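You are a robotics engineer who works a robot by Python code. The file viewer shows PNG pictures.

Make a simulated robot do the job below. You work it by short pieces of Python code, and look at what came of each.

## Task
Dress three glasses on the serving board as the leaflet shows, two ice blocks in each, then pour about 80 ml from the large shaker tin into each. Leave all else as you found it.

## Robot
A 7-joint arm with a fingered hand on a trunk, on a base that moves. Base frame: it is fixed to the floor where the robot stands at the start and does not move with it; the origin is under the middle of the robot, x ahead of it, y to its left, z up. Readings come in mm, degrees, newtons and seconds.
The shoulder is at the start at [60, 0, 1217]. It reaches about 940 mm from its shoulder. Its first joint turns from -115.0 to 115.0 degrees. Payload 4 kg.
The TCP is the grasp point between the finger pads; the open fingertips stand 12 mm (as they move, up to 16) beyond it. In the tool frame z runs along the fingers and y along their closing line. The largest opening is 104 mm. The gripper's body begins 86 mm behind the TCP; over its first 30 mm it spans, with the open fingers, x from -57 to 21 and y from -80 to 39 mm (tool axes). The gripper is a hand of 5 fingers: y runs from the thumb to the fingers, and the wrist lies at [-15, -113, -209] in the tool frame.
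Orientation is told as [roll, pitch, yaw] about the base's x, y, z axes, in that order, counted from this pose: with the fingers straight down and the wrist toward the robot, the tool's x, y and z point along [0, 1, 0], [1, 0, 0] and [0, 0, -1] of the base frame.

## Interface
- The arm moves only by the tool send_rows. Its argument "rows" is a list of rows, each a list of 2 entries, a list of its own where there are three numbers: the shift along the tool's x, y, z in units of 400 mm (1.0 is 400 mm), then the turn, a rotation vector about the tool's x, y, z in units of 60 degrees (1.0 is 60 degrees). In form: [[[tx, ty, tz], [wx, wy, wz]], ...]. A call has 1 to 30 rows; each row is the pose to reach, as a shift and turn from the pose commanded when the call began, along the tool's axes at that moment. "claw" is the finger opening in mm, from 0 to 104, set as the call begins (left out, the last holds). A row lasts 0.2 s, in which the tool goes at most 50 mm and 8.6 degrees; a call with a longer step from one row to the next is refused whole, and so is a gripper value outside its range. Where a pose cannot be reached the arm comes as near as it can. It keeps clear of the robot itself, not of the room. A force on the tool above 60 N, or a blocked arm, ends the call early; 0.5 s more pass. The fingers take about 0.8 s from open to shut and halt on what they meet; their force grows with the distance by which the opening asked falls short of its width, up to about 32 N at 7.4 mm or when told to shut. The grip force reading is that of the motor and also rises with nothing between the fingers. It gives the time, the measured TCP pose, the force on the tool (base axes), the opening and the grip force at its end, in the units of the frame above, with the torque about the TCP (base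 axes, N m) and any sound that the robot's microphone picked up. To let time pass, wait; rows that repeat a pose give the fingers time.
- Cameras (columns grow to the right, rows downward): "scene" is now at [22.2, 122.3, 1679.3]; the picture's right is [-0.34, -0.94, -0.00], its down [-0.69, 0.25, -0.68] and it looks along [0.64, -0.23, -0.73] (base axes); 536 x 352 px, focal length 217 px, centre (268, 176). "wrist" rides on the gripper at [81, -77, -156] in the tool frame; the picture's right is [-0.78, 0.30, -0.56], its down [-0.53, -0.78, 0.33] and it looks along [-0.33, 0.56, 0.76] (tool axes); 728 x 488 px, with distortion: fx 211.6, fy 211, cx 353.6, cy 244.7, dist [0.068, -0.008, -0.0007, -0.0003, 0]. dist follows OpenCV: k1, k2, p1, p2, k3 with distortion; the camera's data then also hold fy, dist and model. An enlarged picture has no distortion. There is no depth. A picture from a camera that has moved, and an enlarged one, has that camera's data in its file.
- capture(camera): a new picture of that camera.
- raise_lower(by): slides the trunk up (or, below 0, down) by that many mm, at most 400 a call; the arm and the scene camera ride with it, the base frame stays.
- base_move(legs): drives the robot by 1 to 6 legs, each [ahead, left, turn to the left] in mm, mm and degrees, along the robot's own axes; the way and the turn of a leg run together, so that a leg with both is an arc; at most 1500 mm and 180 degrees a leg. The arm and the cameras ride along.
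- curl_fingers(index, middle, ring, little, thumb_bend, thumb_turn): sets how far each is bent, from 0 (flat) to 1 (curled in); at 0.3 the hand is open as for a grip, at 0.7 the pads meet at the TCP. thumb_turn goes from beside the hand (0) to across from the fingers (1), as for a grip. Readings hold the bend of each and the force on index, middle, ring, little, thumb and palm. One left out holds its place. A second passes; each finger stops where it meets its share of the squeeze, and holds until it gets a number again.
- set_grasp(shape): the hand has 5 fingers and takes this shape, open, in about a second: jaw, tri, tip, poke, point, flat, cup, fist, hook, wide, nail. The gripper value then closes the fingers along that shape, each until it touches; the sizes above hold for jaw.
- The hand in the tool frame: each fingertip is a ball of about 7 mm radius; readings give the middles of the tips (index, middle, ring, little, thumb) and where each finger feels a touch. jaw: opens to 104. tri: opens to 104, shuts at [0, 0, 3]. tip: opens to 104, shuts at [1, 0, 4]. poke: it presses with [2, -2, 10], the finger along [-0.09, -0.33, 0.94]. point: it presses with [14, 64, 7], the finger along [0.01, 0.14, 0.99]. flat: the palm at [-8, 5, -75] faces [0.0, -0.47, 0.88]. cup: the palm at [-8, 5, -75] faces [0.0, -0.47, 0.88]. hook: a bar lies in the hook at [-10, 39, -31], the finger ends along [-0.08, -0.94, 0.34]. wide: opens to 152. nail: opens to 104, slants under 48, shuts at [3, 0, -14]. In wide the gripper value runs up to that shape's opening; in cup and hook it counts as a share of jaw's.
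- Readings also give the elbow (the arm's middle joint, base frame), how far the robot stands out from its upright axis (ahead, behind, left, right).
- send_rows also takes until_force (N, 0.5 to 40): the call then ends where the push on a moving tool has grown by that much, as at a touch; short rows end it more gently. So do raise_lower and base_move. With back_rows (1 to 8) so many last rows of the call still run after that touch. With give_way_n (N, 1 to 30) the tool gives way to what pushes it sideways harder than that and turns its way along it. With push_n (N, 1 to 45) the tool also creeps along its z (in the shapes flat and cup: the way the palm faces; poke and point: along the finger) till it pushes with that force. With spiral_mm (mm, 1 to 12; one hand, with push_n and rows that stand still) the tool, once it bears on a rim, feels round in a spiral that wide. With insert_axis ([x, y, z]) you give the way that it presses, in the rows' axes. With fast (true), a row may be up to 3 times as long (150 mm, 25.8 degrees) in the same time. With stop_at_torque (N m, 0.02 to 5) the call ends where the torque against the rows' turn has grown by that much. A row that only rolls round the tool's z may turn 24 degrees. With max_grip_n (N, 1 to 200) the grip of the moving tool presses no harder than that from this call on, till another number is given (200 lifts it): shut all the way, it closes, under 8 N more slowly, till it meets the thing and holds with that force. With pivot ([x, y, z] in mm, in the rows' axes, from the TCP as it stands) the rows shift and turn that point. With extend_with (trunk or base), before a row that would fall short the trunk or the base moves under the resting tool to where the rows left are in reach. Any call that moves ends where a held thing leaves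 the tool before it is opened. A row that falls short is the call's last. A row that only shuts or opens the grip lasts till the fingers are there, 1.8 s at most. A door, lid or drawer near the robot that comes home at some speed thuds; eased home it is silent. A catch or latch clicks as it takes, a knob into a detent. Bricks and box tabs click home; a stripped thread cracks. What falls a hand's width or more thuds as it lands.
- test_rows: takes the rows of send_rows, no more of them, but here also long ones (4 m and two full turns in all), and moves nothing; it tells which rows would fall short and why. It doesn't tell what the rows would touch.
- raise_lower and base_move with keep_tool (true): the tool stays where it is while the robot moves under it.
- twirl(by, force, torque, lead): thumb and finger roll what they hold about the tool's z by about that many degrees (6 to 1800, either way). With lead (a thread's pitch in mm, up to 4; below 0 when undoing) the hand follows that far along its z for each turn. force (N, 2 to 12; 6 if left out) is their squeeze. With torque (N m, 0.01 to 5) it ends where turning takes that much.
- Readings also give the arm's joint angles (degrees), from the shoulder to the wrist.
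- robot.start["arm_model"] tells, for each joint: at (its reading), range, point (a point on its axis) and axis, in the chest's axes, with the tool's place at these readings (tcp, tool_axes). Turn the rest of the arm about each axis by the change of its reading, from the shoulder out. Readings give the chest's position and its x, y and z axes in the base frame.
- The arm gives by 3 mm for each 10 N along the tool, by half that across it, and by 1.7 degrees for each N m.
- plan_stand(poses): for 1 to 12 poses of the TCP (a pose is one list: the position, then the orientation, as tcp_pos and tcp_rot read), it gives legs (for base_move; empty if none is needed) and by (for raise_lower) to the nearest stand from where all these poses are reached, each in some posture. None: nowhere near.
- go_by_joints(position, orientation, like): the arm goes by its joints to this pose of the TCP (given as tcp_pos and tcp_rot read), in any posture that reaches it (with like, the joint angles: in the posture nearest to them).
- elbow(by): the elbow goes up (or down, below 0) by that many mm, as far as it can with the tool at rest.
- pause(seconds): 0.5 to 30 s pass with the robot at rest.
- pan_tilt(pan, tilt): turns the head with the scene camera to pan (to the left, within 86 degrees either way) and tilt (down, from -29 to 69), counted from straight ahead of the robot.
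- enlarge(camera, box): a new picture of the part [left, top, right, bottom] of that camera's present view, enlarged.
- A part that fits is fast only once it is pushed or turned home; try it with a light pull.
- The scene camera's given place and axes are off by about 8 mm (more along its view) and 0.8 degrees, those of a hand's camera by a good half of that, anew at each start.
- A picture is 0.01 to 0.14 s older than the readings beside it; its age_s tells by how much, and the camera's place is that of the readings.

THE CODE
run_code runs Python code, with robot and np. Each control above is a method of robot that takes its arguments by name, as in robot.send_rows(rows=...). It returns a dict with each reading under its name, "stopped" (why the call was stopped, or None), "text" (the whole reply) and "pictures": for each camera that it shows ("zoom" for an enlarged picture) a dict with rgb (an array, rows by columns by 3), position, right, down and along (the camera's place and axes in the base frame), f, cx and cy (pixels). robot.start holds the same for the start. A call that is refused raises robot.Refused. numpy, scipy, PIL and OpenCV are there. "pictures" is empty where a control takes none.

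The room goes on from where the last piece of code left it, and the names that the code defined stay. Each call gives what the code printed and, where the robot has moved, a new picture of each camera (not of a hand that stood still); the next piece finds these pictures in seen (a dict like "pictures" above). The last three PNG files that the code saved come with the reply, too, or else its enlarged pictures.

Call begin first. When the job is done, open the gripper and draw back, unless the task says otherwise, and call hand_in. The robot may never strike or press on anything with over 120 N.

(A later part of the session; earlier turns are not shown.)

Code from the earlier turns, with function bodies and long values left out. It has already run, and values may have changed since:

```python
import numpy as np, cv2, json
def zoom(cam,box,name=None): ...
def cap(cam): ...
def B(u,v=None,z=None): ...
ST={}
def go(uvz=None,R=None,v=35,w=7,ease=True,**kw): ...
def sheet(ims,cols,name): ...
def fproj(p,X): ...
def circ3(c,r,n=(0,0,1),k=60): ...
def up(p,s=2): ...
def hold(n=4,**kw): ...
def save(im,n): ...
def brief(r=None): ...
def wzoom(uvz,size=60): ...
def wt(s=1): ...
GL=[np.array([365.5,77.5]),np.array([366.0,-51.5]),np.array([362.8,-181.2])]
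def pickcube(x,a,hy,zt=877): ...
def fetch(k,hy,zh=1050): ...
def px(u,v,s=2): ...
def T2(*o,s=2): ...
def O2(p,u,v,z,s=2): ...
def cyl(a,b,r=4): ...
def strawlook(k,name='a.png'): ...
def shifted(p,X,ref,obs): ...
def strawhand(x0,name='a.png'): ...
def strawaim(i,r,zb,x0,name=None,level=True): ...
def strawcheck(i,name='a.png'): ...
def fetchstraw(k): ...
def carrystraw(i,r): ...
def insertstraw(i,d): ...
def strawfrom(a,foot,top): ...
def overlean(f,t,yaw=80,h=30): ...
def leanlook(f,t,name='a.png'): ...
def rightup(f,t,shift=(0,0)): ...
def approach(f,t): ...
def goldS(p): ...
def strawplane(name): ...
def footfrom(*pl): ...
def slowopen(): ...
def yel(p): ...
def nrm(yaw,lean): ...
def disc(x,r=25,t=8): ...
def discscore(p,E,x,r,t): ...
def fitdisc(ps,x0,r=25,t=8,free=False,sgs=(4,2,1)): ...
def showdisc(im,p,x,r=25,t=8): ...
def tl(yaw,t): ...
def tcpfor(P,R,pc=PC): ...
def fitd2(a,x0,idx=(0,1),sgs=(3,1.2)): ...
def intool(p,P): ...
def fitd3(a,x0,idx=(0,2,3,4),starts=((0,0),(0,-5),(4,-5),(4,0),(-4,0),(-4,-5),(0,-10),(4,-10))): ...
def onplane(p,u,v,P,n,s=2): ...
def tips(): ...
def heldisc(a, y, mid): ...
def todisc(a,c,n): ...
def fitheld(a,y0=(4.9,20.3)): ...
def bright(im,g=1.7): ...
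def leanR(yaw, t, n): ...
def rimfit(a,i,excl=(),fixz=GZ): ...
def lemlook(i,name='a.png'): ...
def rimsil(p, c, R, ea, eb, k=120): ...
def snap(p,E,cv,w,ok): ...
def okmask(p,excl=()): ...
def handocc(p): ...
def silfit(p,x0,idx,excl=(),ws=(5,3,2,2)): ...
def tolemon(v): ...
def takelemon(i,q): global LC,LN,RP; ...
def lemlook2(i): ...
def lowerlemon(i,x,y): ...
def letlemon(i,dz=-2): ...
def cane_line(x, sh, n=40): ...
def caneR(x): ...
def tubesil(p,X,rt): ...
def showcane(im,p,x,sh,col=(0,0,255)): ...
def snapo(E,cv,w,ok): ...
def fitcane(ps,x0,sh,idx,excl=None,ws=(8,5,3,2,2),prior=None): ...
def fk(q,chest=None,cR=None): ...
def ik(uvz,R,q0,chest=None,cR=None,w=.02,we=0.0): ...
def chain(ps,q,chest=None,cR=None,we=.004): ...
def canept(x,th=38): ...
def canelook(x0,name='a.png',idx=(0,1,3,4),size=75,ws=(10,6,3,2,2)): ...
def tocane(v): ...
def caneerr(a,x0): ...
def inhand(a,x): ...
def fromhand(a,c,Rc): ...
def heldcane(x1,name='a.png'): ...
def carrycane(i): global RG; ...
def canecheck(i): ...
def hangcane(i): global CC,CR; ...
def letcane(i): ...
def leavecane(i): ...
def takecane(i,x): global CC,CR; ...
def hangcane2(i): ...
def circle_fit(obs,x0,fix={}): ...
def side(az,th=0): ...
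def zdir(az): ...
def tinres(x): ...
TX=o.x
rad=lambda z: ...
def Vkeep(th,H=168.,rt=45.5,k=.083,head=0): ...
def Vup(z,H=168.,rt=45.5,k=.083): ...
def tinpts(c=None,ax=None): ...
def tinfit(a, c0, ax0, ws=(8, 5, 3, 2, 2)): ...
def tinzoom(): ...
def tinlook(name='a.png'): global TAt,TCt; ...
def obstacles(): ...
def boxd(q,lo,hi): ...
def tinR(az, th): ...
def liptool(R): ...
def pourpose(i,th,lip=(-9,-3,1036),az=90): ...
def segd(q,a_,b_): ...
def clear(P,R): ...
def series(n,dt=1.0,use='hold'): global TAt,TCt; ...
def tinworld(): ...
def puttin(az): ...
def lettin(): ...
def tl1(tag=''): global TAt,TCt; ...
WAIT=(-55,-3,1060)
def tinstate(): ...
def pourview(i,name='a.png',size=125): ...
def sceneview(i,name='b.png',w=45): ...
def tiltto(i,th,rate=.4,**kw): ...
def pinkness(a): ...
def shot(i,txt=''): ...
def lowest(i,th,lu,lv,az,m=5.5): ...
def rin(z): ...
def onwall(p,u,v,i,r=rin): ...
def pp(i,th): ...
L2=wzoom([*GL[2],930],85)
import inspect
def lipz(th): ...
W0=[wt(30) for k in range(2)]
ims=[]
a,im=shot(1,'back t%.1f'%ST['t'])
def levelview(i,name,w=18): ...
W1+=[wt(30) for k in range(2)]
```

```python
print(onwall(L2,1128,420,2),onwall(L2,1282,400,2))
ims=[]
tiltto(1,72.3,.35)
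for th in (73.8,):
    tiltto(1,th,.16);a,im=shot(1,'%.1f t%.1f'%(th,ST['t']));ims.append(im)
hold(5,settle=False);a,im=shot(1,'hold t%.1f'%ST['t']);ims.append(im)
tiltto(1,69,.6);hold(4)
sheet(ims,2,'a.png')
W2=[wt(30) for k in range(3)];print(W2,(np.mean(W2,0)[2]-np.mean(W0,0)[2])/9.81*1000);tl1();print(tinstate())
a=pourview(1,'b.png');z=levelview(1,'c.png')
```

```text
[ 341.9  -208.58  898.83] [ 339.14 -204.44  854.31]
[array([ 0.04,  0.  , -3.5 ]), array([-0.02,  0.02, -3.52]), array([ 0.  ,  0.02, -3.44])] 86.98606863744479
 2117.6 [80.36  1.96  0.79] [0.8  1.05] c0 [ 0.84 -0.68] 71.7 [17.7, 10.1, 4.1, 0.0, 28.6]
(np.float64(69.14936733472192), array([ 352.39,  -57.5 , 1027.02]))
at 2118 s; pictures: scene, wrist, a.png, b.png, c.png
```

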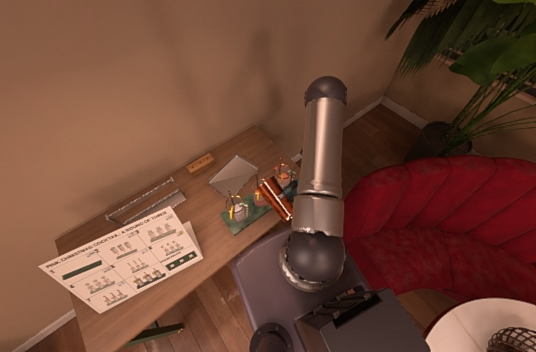

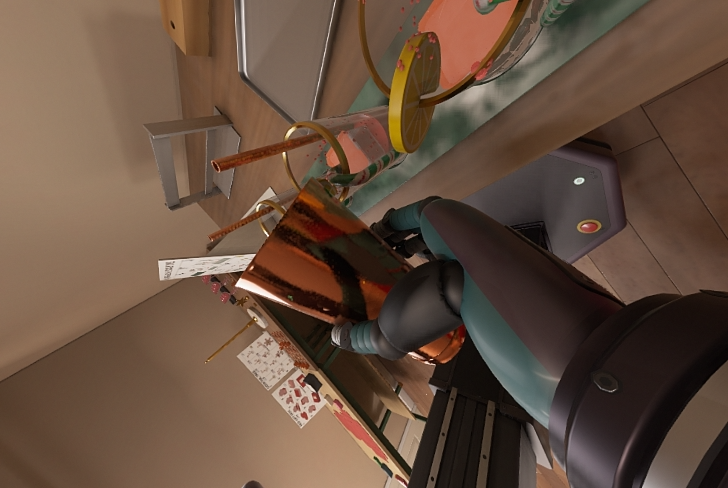

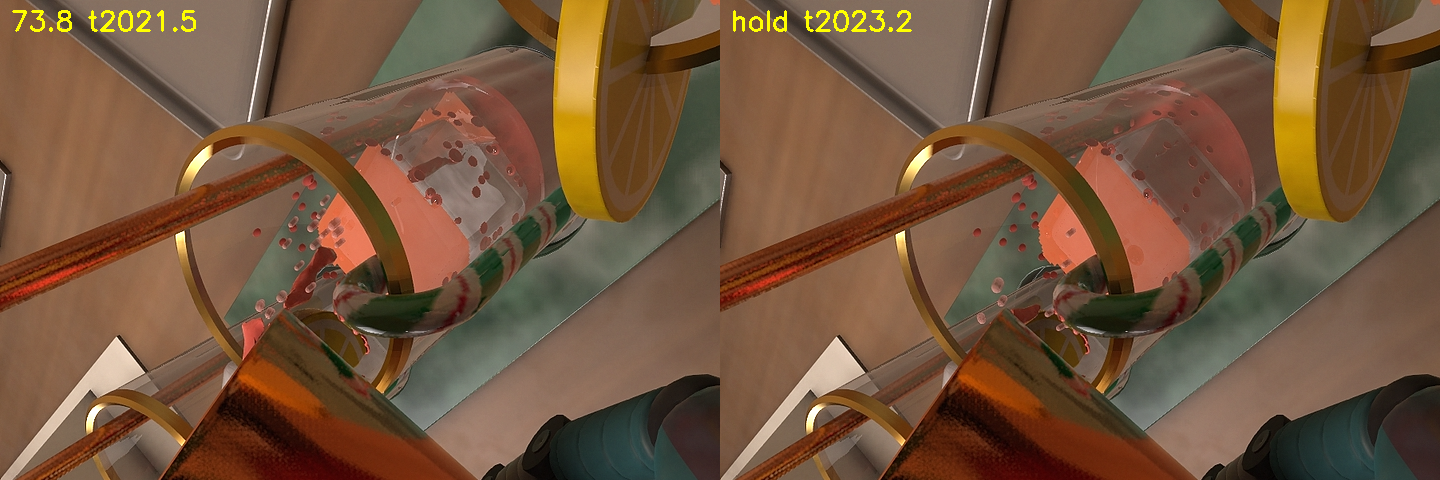

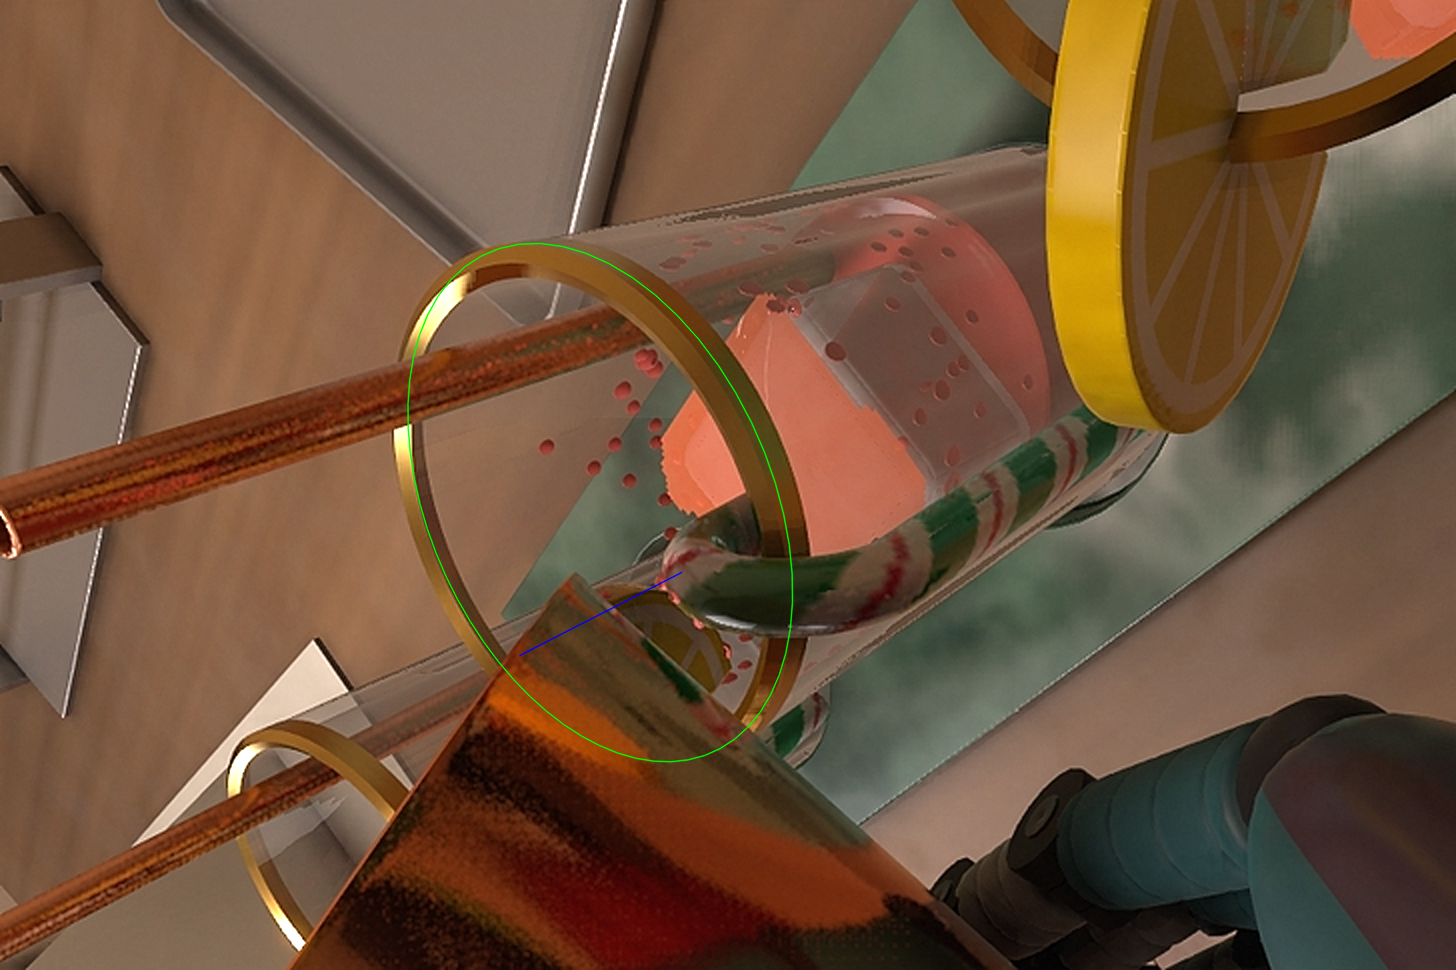

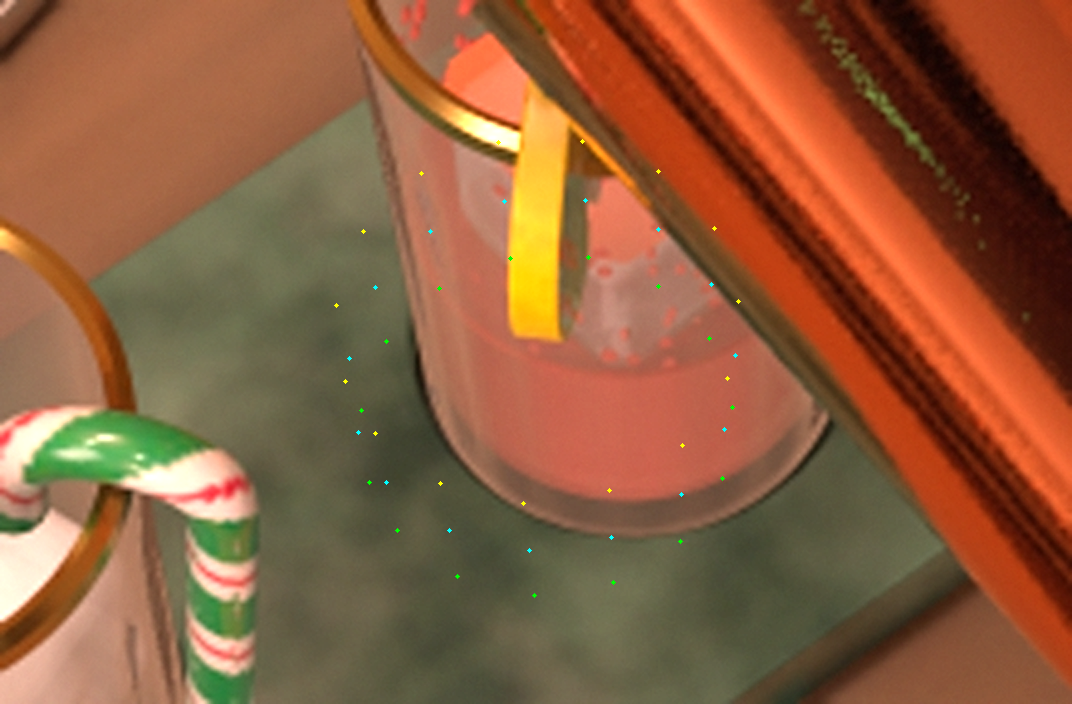

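```python
W2+=[wt(30) for k in range(2)];print(np.array(W2)[:,2],np.mean(W2,0))
tiltto(1,58,.8);go(*pourpose(1,50,WAIT),v=6,w=1.2);brief();tl1()
a=wzoom([*GL[1],945],125);save(bright(up(a),1.4),'a.png')
L1=wzoom([*GL[1],885],60);save(bright(up(L1),1.6),'b.png')
save(bright(up(L2),1.6),'c.png')
```

```text
[-3.5  -3.52 -3.44 -3.48 -3.45] [-0.01  0.01 -3.48]
t 2184.3 stop None uvz [ 219.05  -56.06 1045.  ] bel [ 219.02  -55.12 1044.45] rpyT [91.  49.1 -0.1] F [0.1, -0.2, -3.0] w 71.7 ff [17.4, 10.0, 4.1, 0.0, 28.8, 0.0] J [44, 76, -12, 104, 58, 73, -53] elb [ 185. -228. 1463.] ['touch: [[5.9, 39.9, 4.1], [-10.2, 37.7, 4.6], [-26.7, 36.8, -0.7], -, [-1.2, -37.5, 3.3]]']
 2184.3 [80.32  2.18  0.79] [0.86 0.88] c0 [ 0.97 -0.44] 71.7 [17.4, 10.0, 4.1, 0.0, 28.8]
at 2184 s; pictures: scene, wrist, a.png, b.png, c.png
```

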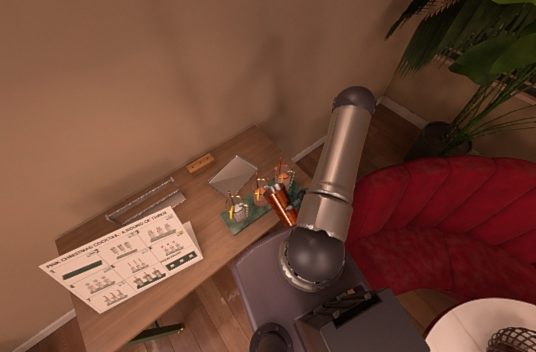

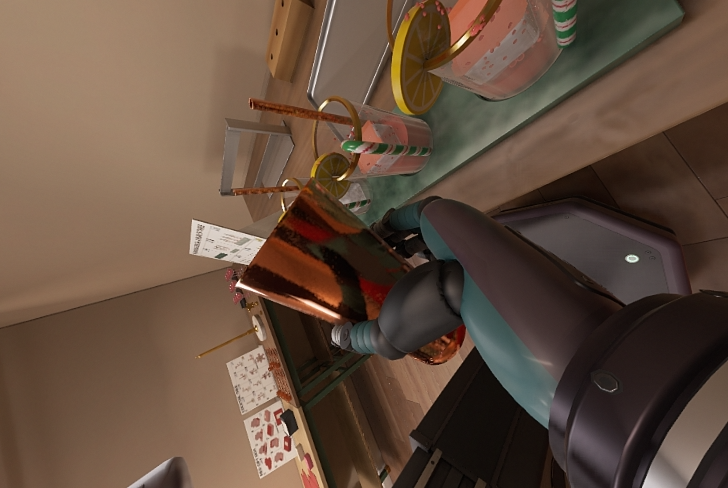

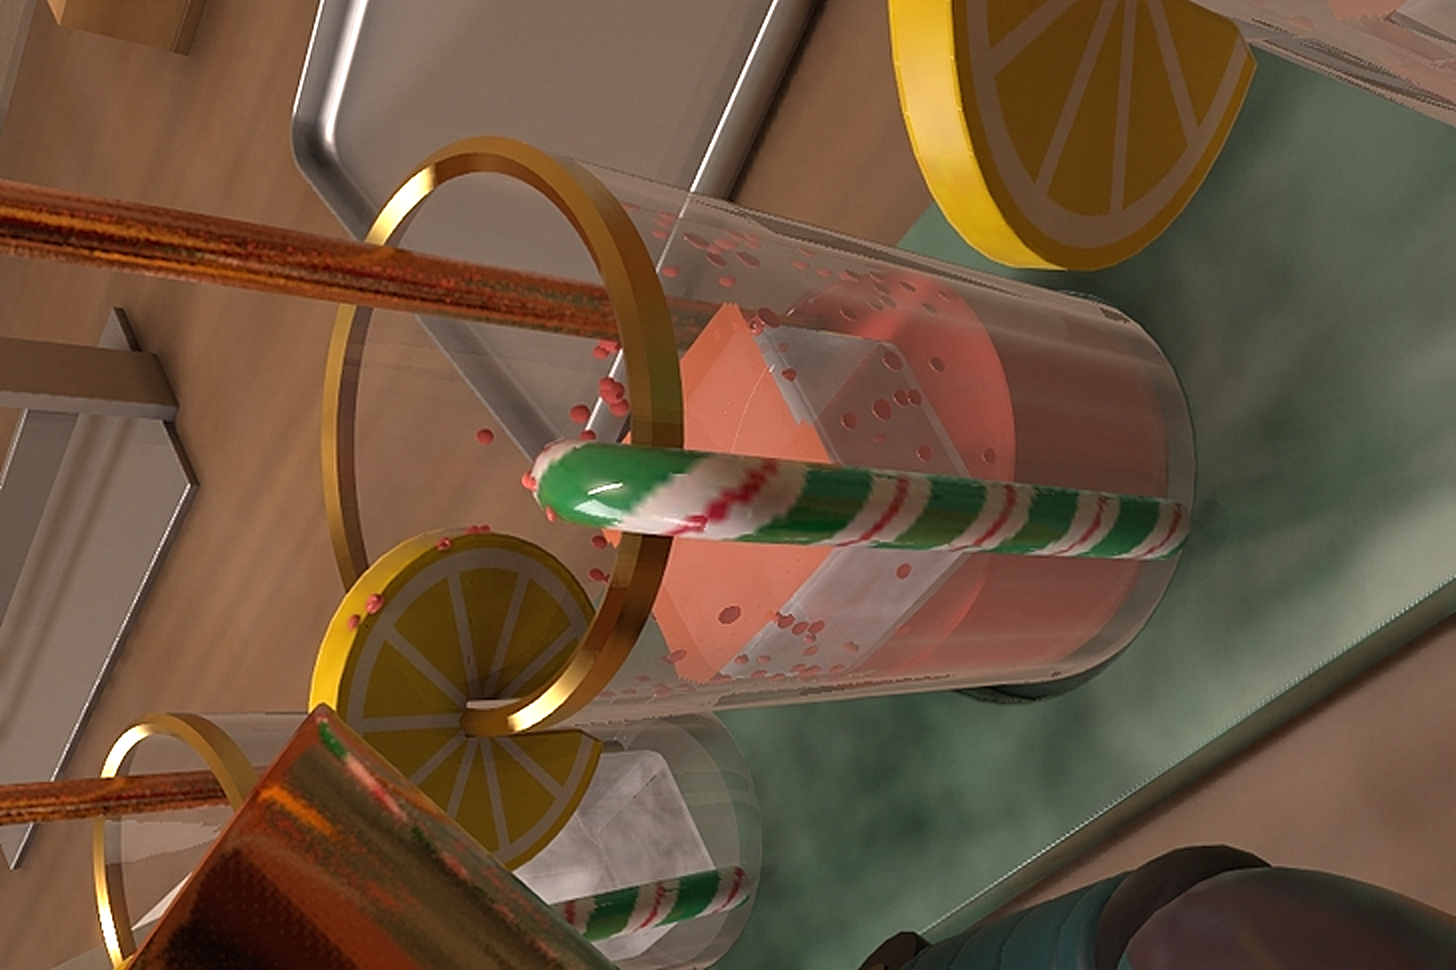

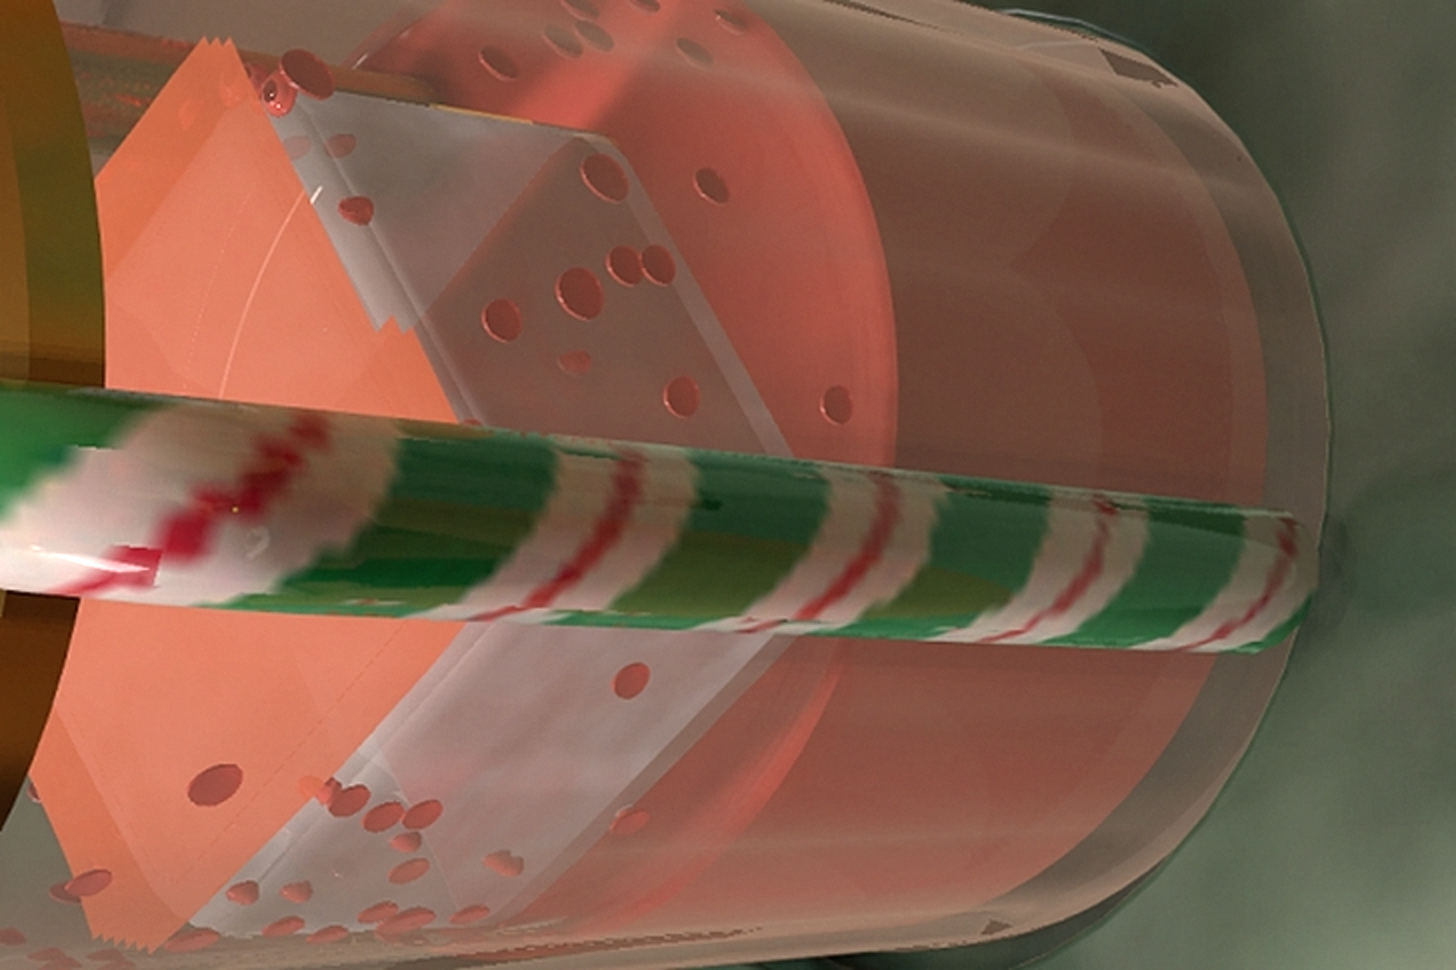

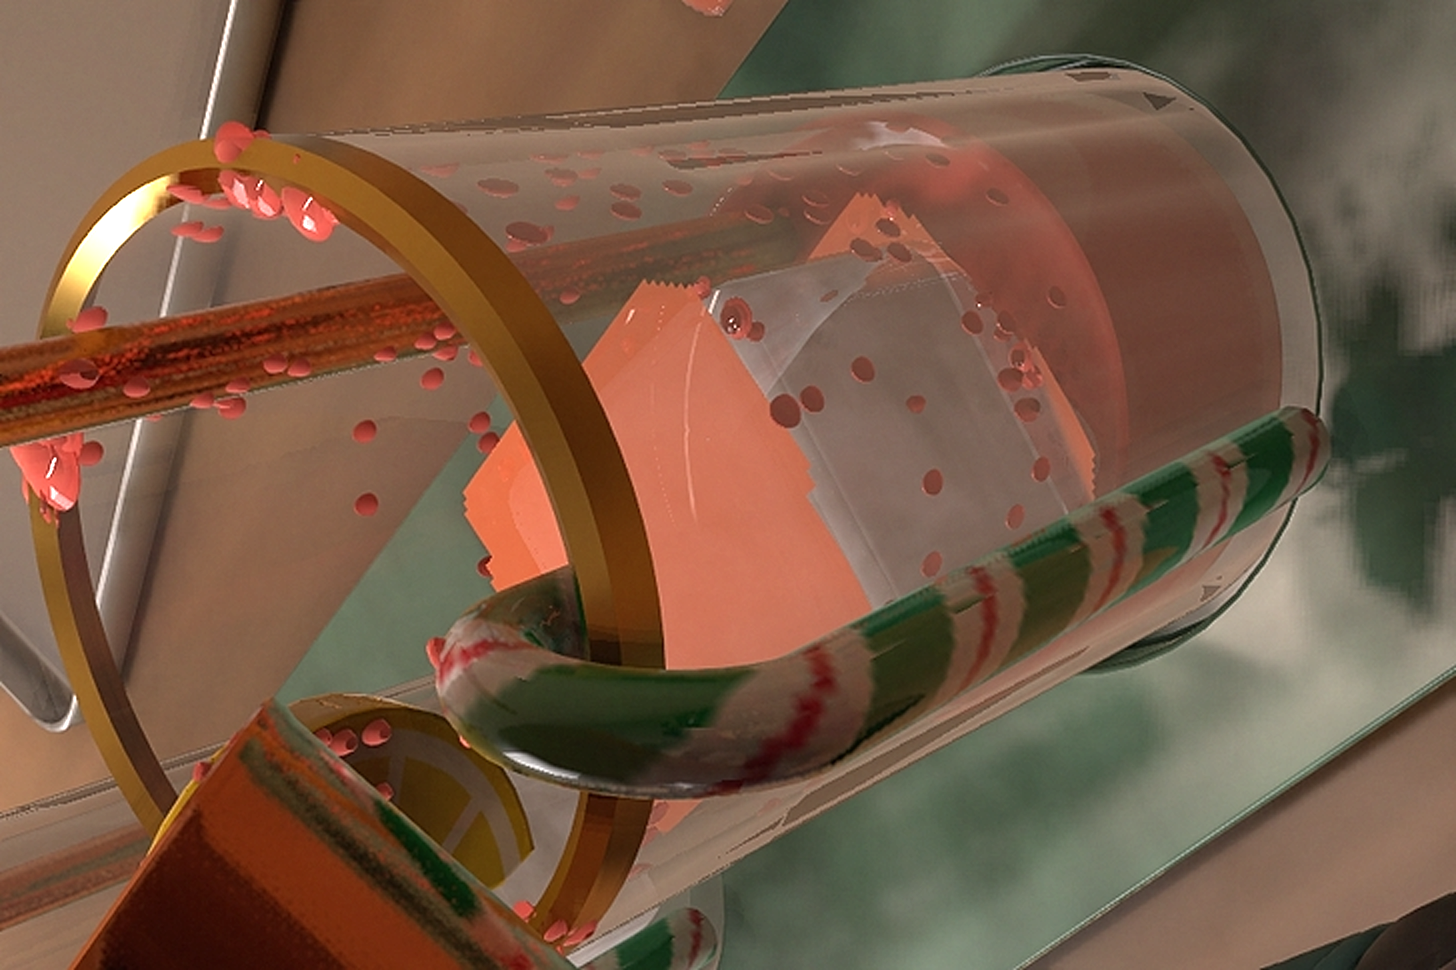

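```python
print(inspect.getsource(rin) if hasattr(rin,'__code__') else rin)
print(onwall(L1,897,400,1),onwall(L1,1267,420,1))
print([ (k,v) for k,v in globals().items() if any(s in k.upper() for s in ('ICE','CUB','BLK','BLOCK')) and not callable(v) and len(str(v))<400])
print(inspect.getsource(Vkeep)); print(TX)
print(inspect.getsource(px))
```

```text
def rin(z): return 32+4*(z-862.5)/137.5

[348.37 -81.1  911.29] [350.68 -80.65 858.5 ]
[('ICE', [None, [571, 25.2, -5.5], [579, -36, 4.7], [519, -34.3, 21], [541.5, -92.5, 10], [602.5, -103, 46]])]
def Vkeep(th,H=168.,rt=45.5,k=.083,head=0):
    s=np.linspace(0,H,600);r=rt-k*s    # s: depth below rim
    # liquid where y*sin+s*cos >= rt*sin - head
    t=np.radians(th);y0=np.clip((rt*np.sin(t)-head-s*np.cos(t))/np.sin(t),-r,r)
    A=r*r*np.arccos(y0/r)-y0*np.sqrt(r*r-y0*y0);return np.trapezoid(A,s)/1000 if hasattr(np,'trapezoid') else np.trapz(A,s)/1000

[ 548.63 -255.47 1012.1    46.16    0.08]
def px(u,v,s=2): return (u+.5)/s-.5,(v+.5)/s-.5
at 2184 s; pictures: none, as the robot has not moved
```

```python
P,R=pourpose(0,50,WAIT)
go(P,R,v=8,w=1);brief();tl1()
A0=wzoom([*GL[0],945],125);save(bright(up(A0),1.4),'c.png')
go(*pp(0,60),v=4,w=.8,until_force=3);brief();tl1();tiltto(0,69,.5);hold(3);brief();print(tinstate(),GL[0]);W3=[wt(30) for k in range(2)];print(W3);tl1()
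a=pourview(0,'a.png');z=sceneview(0,'b.png',45)
```

```text
t 2190.1 stop None uvz [ 217.46   77.7  1045.  ] bel [ 218.1    77.73 1044.56] rpyT [91.  49.2 -0.2] F [0.1, 0.5, -3.3] w 71.7 ff [17.4, 10.1, 4.1, 0.0, 28.8, 0.1] J [41, 78, -2, 121, 72, 58, -68] elb [ 205. -223. 1451.] ['touch: [[4.9, 40.0, 3.8], [-9.6, 38.5, 3.8], [-26.1, 36.9, 0.3], -, [0.3, -38.2, 2.7]]']
 2190.1 [80.28  2.41  1.08] [1.01 0.97] c0 [ 0.99 -0.27] 71.7 [17.4, 10.1, 4.1, 0.0, 28.8]
t 2194.8 stop None uvz [ 259.9    73.92 1030.6 ] bel [ 258.75   74.35 1030.93] rpyT [90.6 58.7  0.5] F [-0.1, 0.3, -3.2] w 71.7 ff [17.5, 10.0, 4.1, 0.1, 28.6, 0.1] J [32, 76, -2, 116, 72, 56, -51] elb [ 245. -183. 1461.] ['touch: [[4.3, 40.5, 3.5], [-10.7, 38.2, 3.8], [-27.1, 37.1, 0.6], -, [0.5, -37.8, 3.4]]']
 2194.8 [80.25  2.43  1.34] [1.   1.06] c0 [ 1.03 -0.15] 71.7 [17.5, 10.0, 4.1, 0.1, 28.6]
t 2200.1 stop None uvz [ 258.4   74.5 1041.3] bel [ 259.57   74.45 1042.27] rpyT [91.6 68.2  1.7] F [0.1, -0.1, -3.3] w 71.7 ff [17.5, 10.0, 4.2, 0.0, 28.4, 0.1] J [27, 72, -4, 118, 69, 56, -39] elb [ 257. -158. 1484.] ['touch: [[5.3, 40.0, 4.0], [-9.4, 37.8, 4.2], [-26.7, 36.9, 0.0], -, [0.7, -38.9, 3.5]]']
(np.float64(69.02346522997661), array([ 351.42,   75.95, 1026.95])) [365.1  80.3]
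[array([ 0.02, -0.01, -3.46]), array([ 0.03,  0.02, -3.5 ])]
 2260.1 [80.32  2.37  1.14] [1.05 1.15] c0 [ 0.91 -0.47] 71.7 [17.6, 10.0, 4.1, 0.0, 28.4]
at 2260 s; pictures: scene, wrist, c.png, a.png, b.png
```

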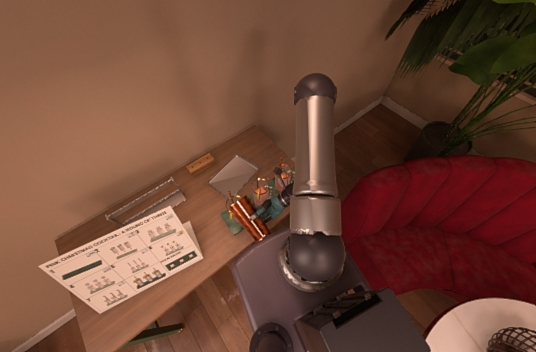

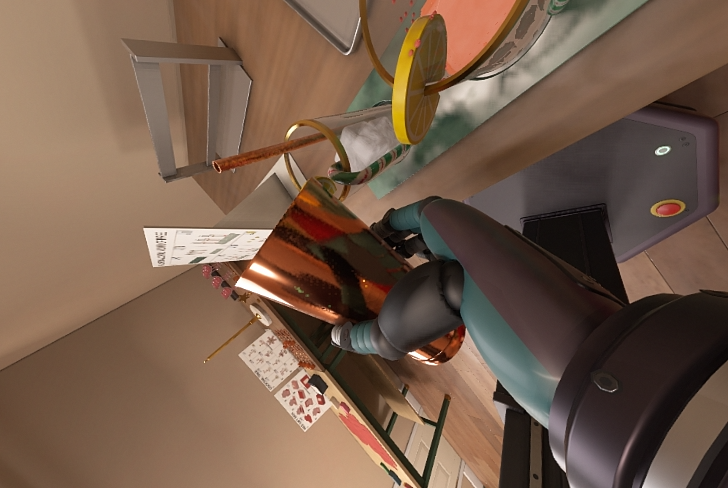

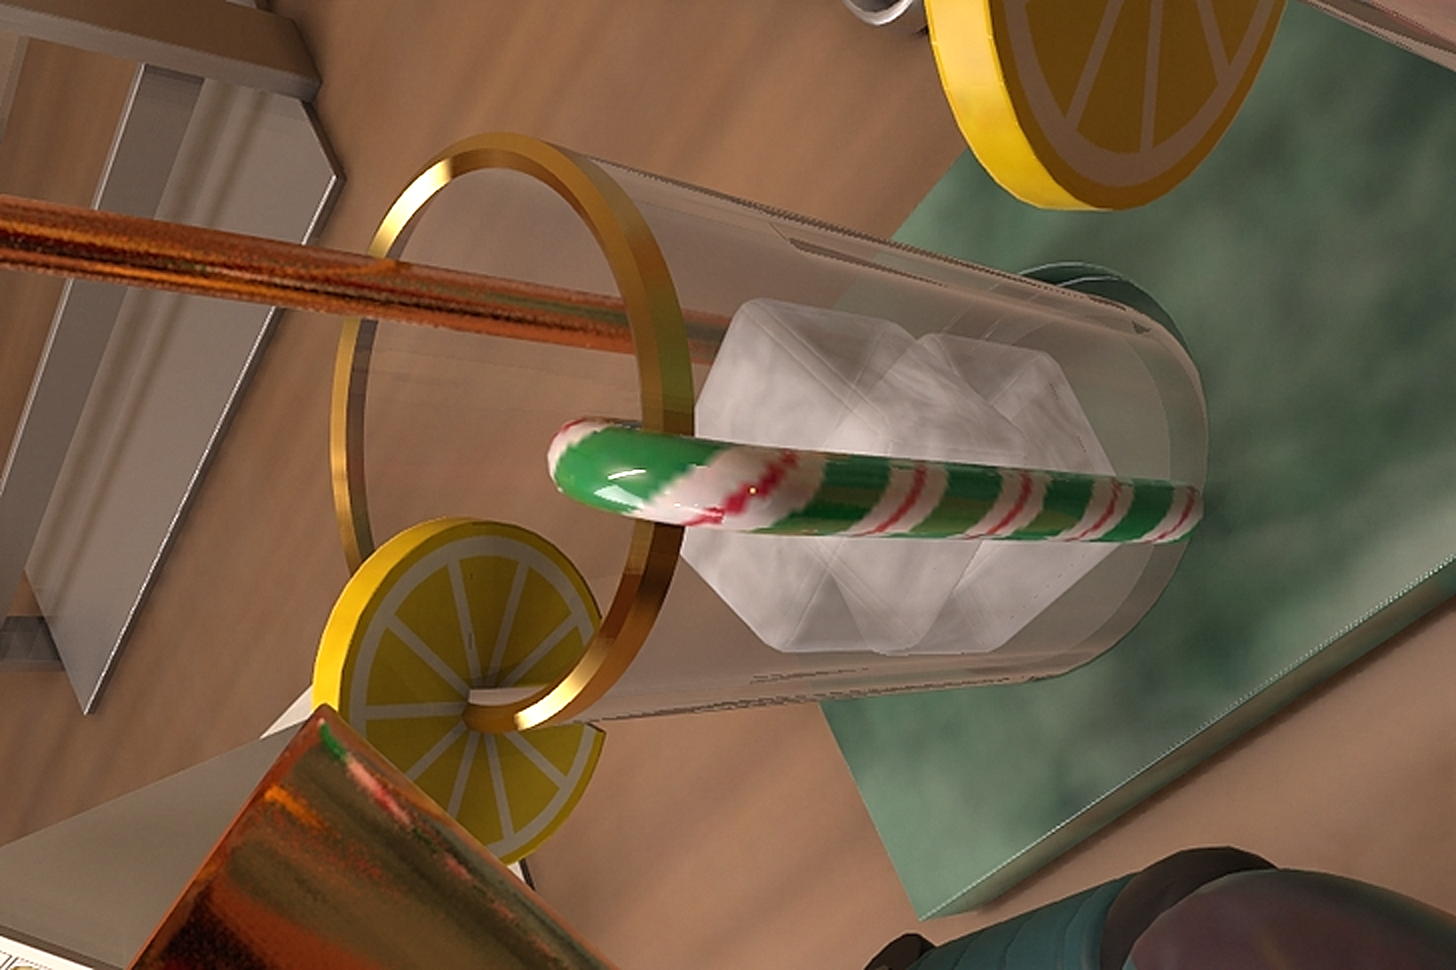

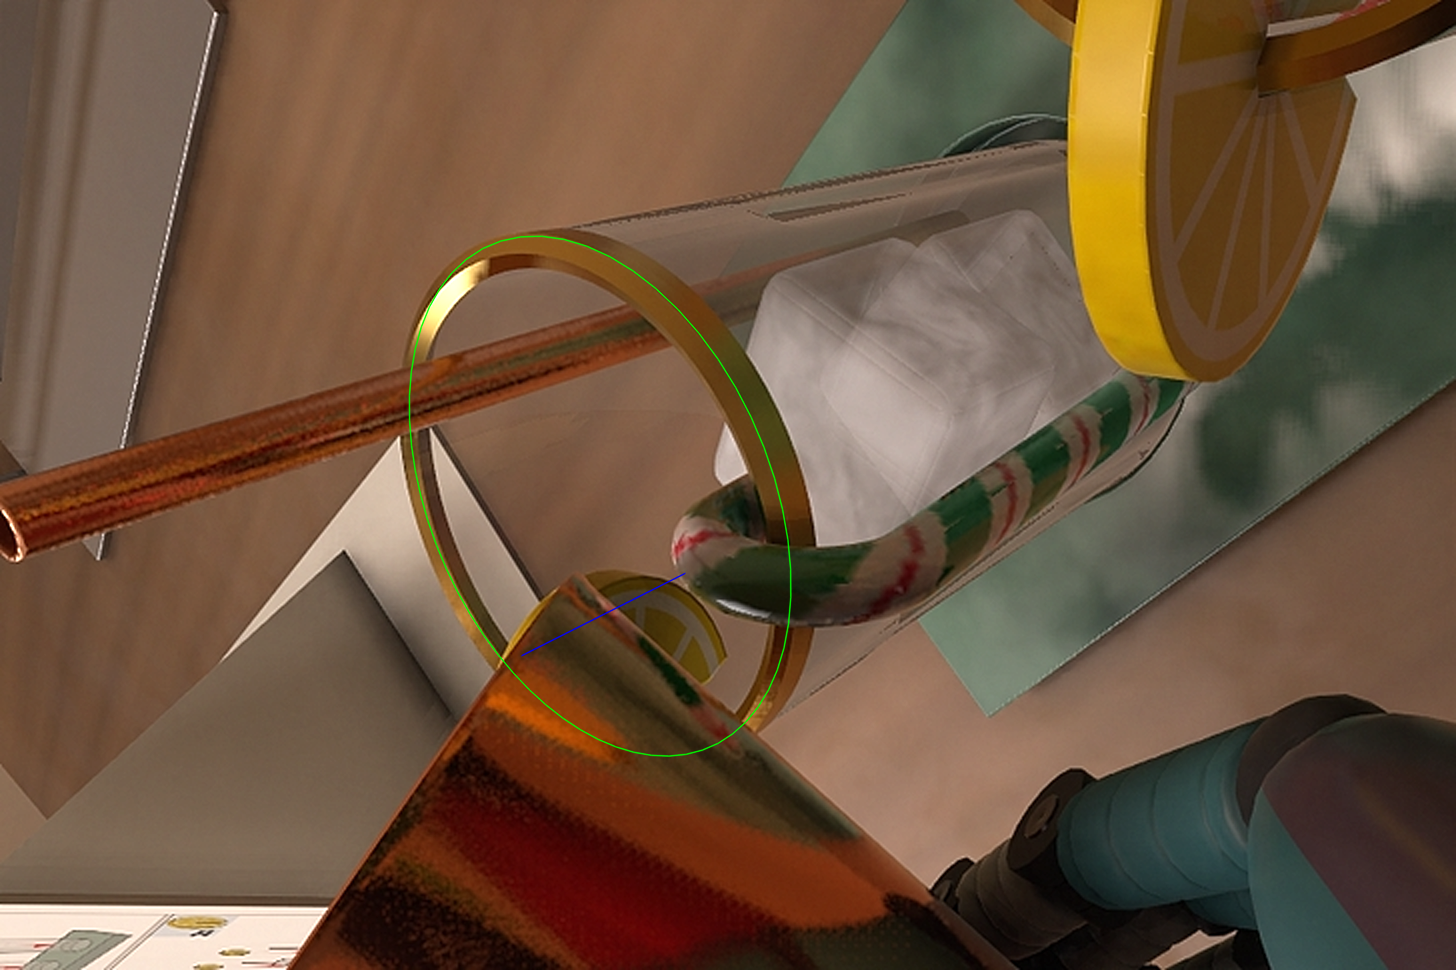

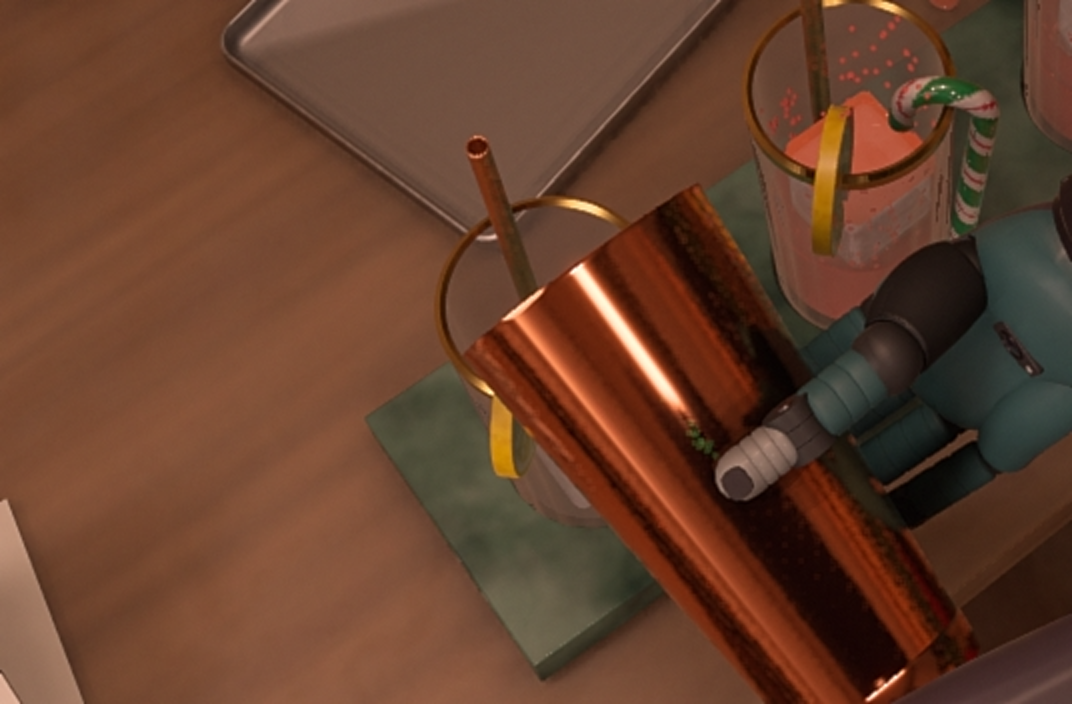

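```python
ims=[]
tiltto(0,73.2,.35)
for th in (75,76.4,77.6,78.5):
    r=tiltto(0,th,.16);a,im=shot(0,'%.1f t%.1f'%(th,ST['t']));ims.append(im);print(ST['ft_force'],ST['stopped'])
hold(5,settle=False);a,im=shot(0,'hold t%.1f'%ST['t']);ims.append(im)
tiltto(0,73.5,.6);hold(4);a,im=shot(0,'back t%.1f'%ST['t']);ims.append(im)
sheet(ims,2,'a.png')
W4=[wt(30) for k in range(4)];print(np.array(W4)[:,2],(np.mean(W4,0)[2]+3.479)/9.81*1000);tl1();print(tinstate())
a=pourview(0,'b.png');z=levelview(0,'c.png')
```

```text
[0.7, 0.7, -3.5] None
[0.0, 0.2, -3.9] None
[-0.3, -0.3, -3.3] None
[-0.4, 0.2, -1.9] None
[-2.79 -2.8  -2.79 -2.79] 69.97961264016315
 2402.6 [80.68  2.55  0.88] [1.15 1.01] c0 [ 0.93 -0.54] 71.7 [17.5, 9.6, 3.9, 0.1, 28.2]
(np.float64(73.68540219268567), array([ 352.  ,   75.58, 1026.06]))
at 2406 s; pictures: scene, wrist, a.png, b.png, c.png
```

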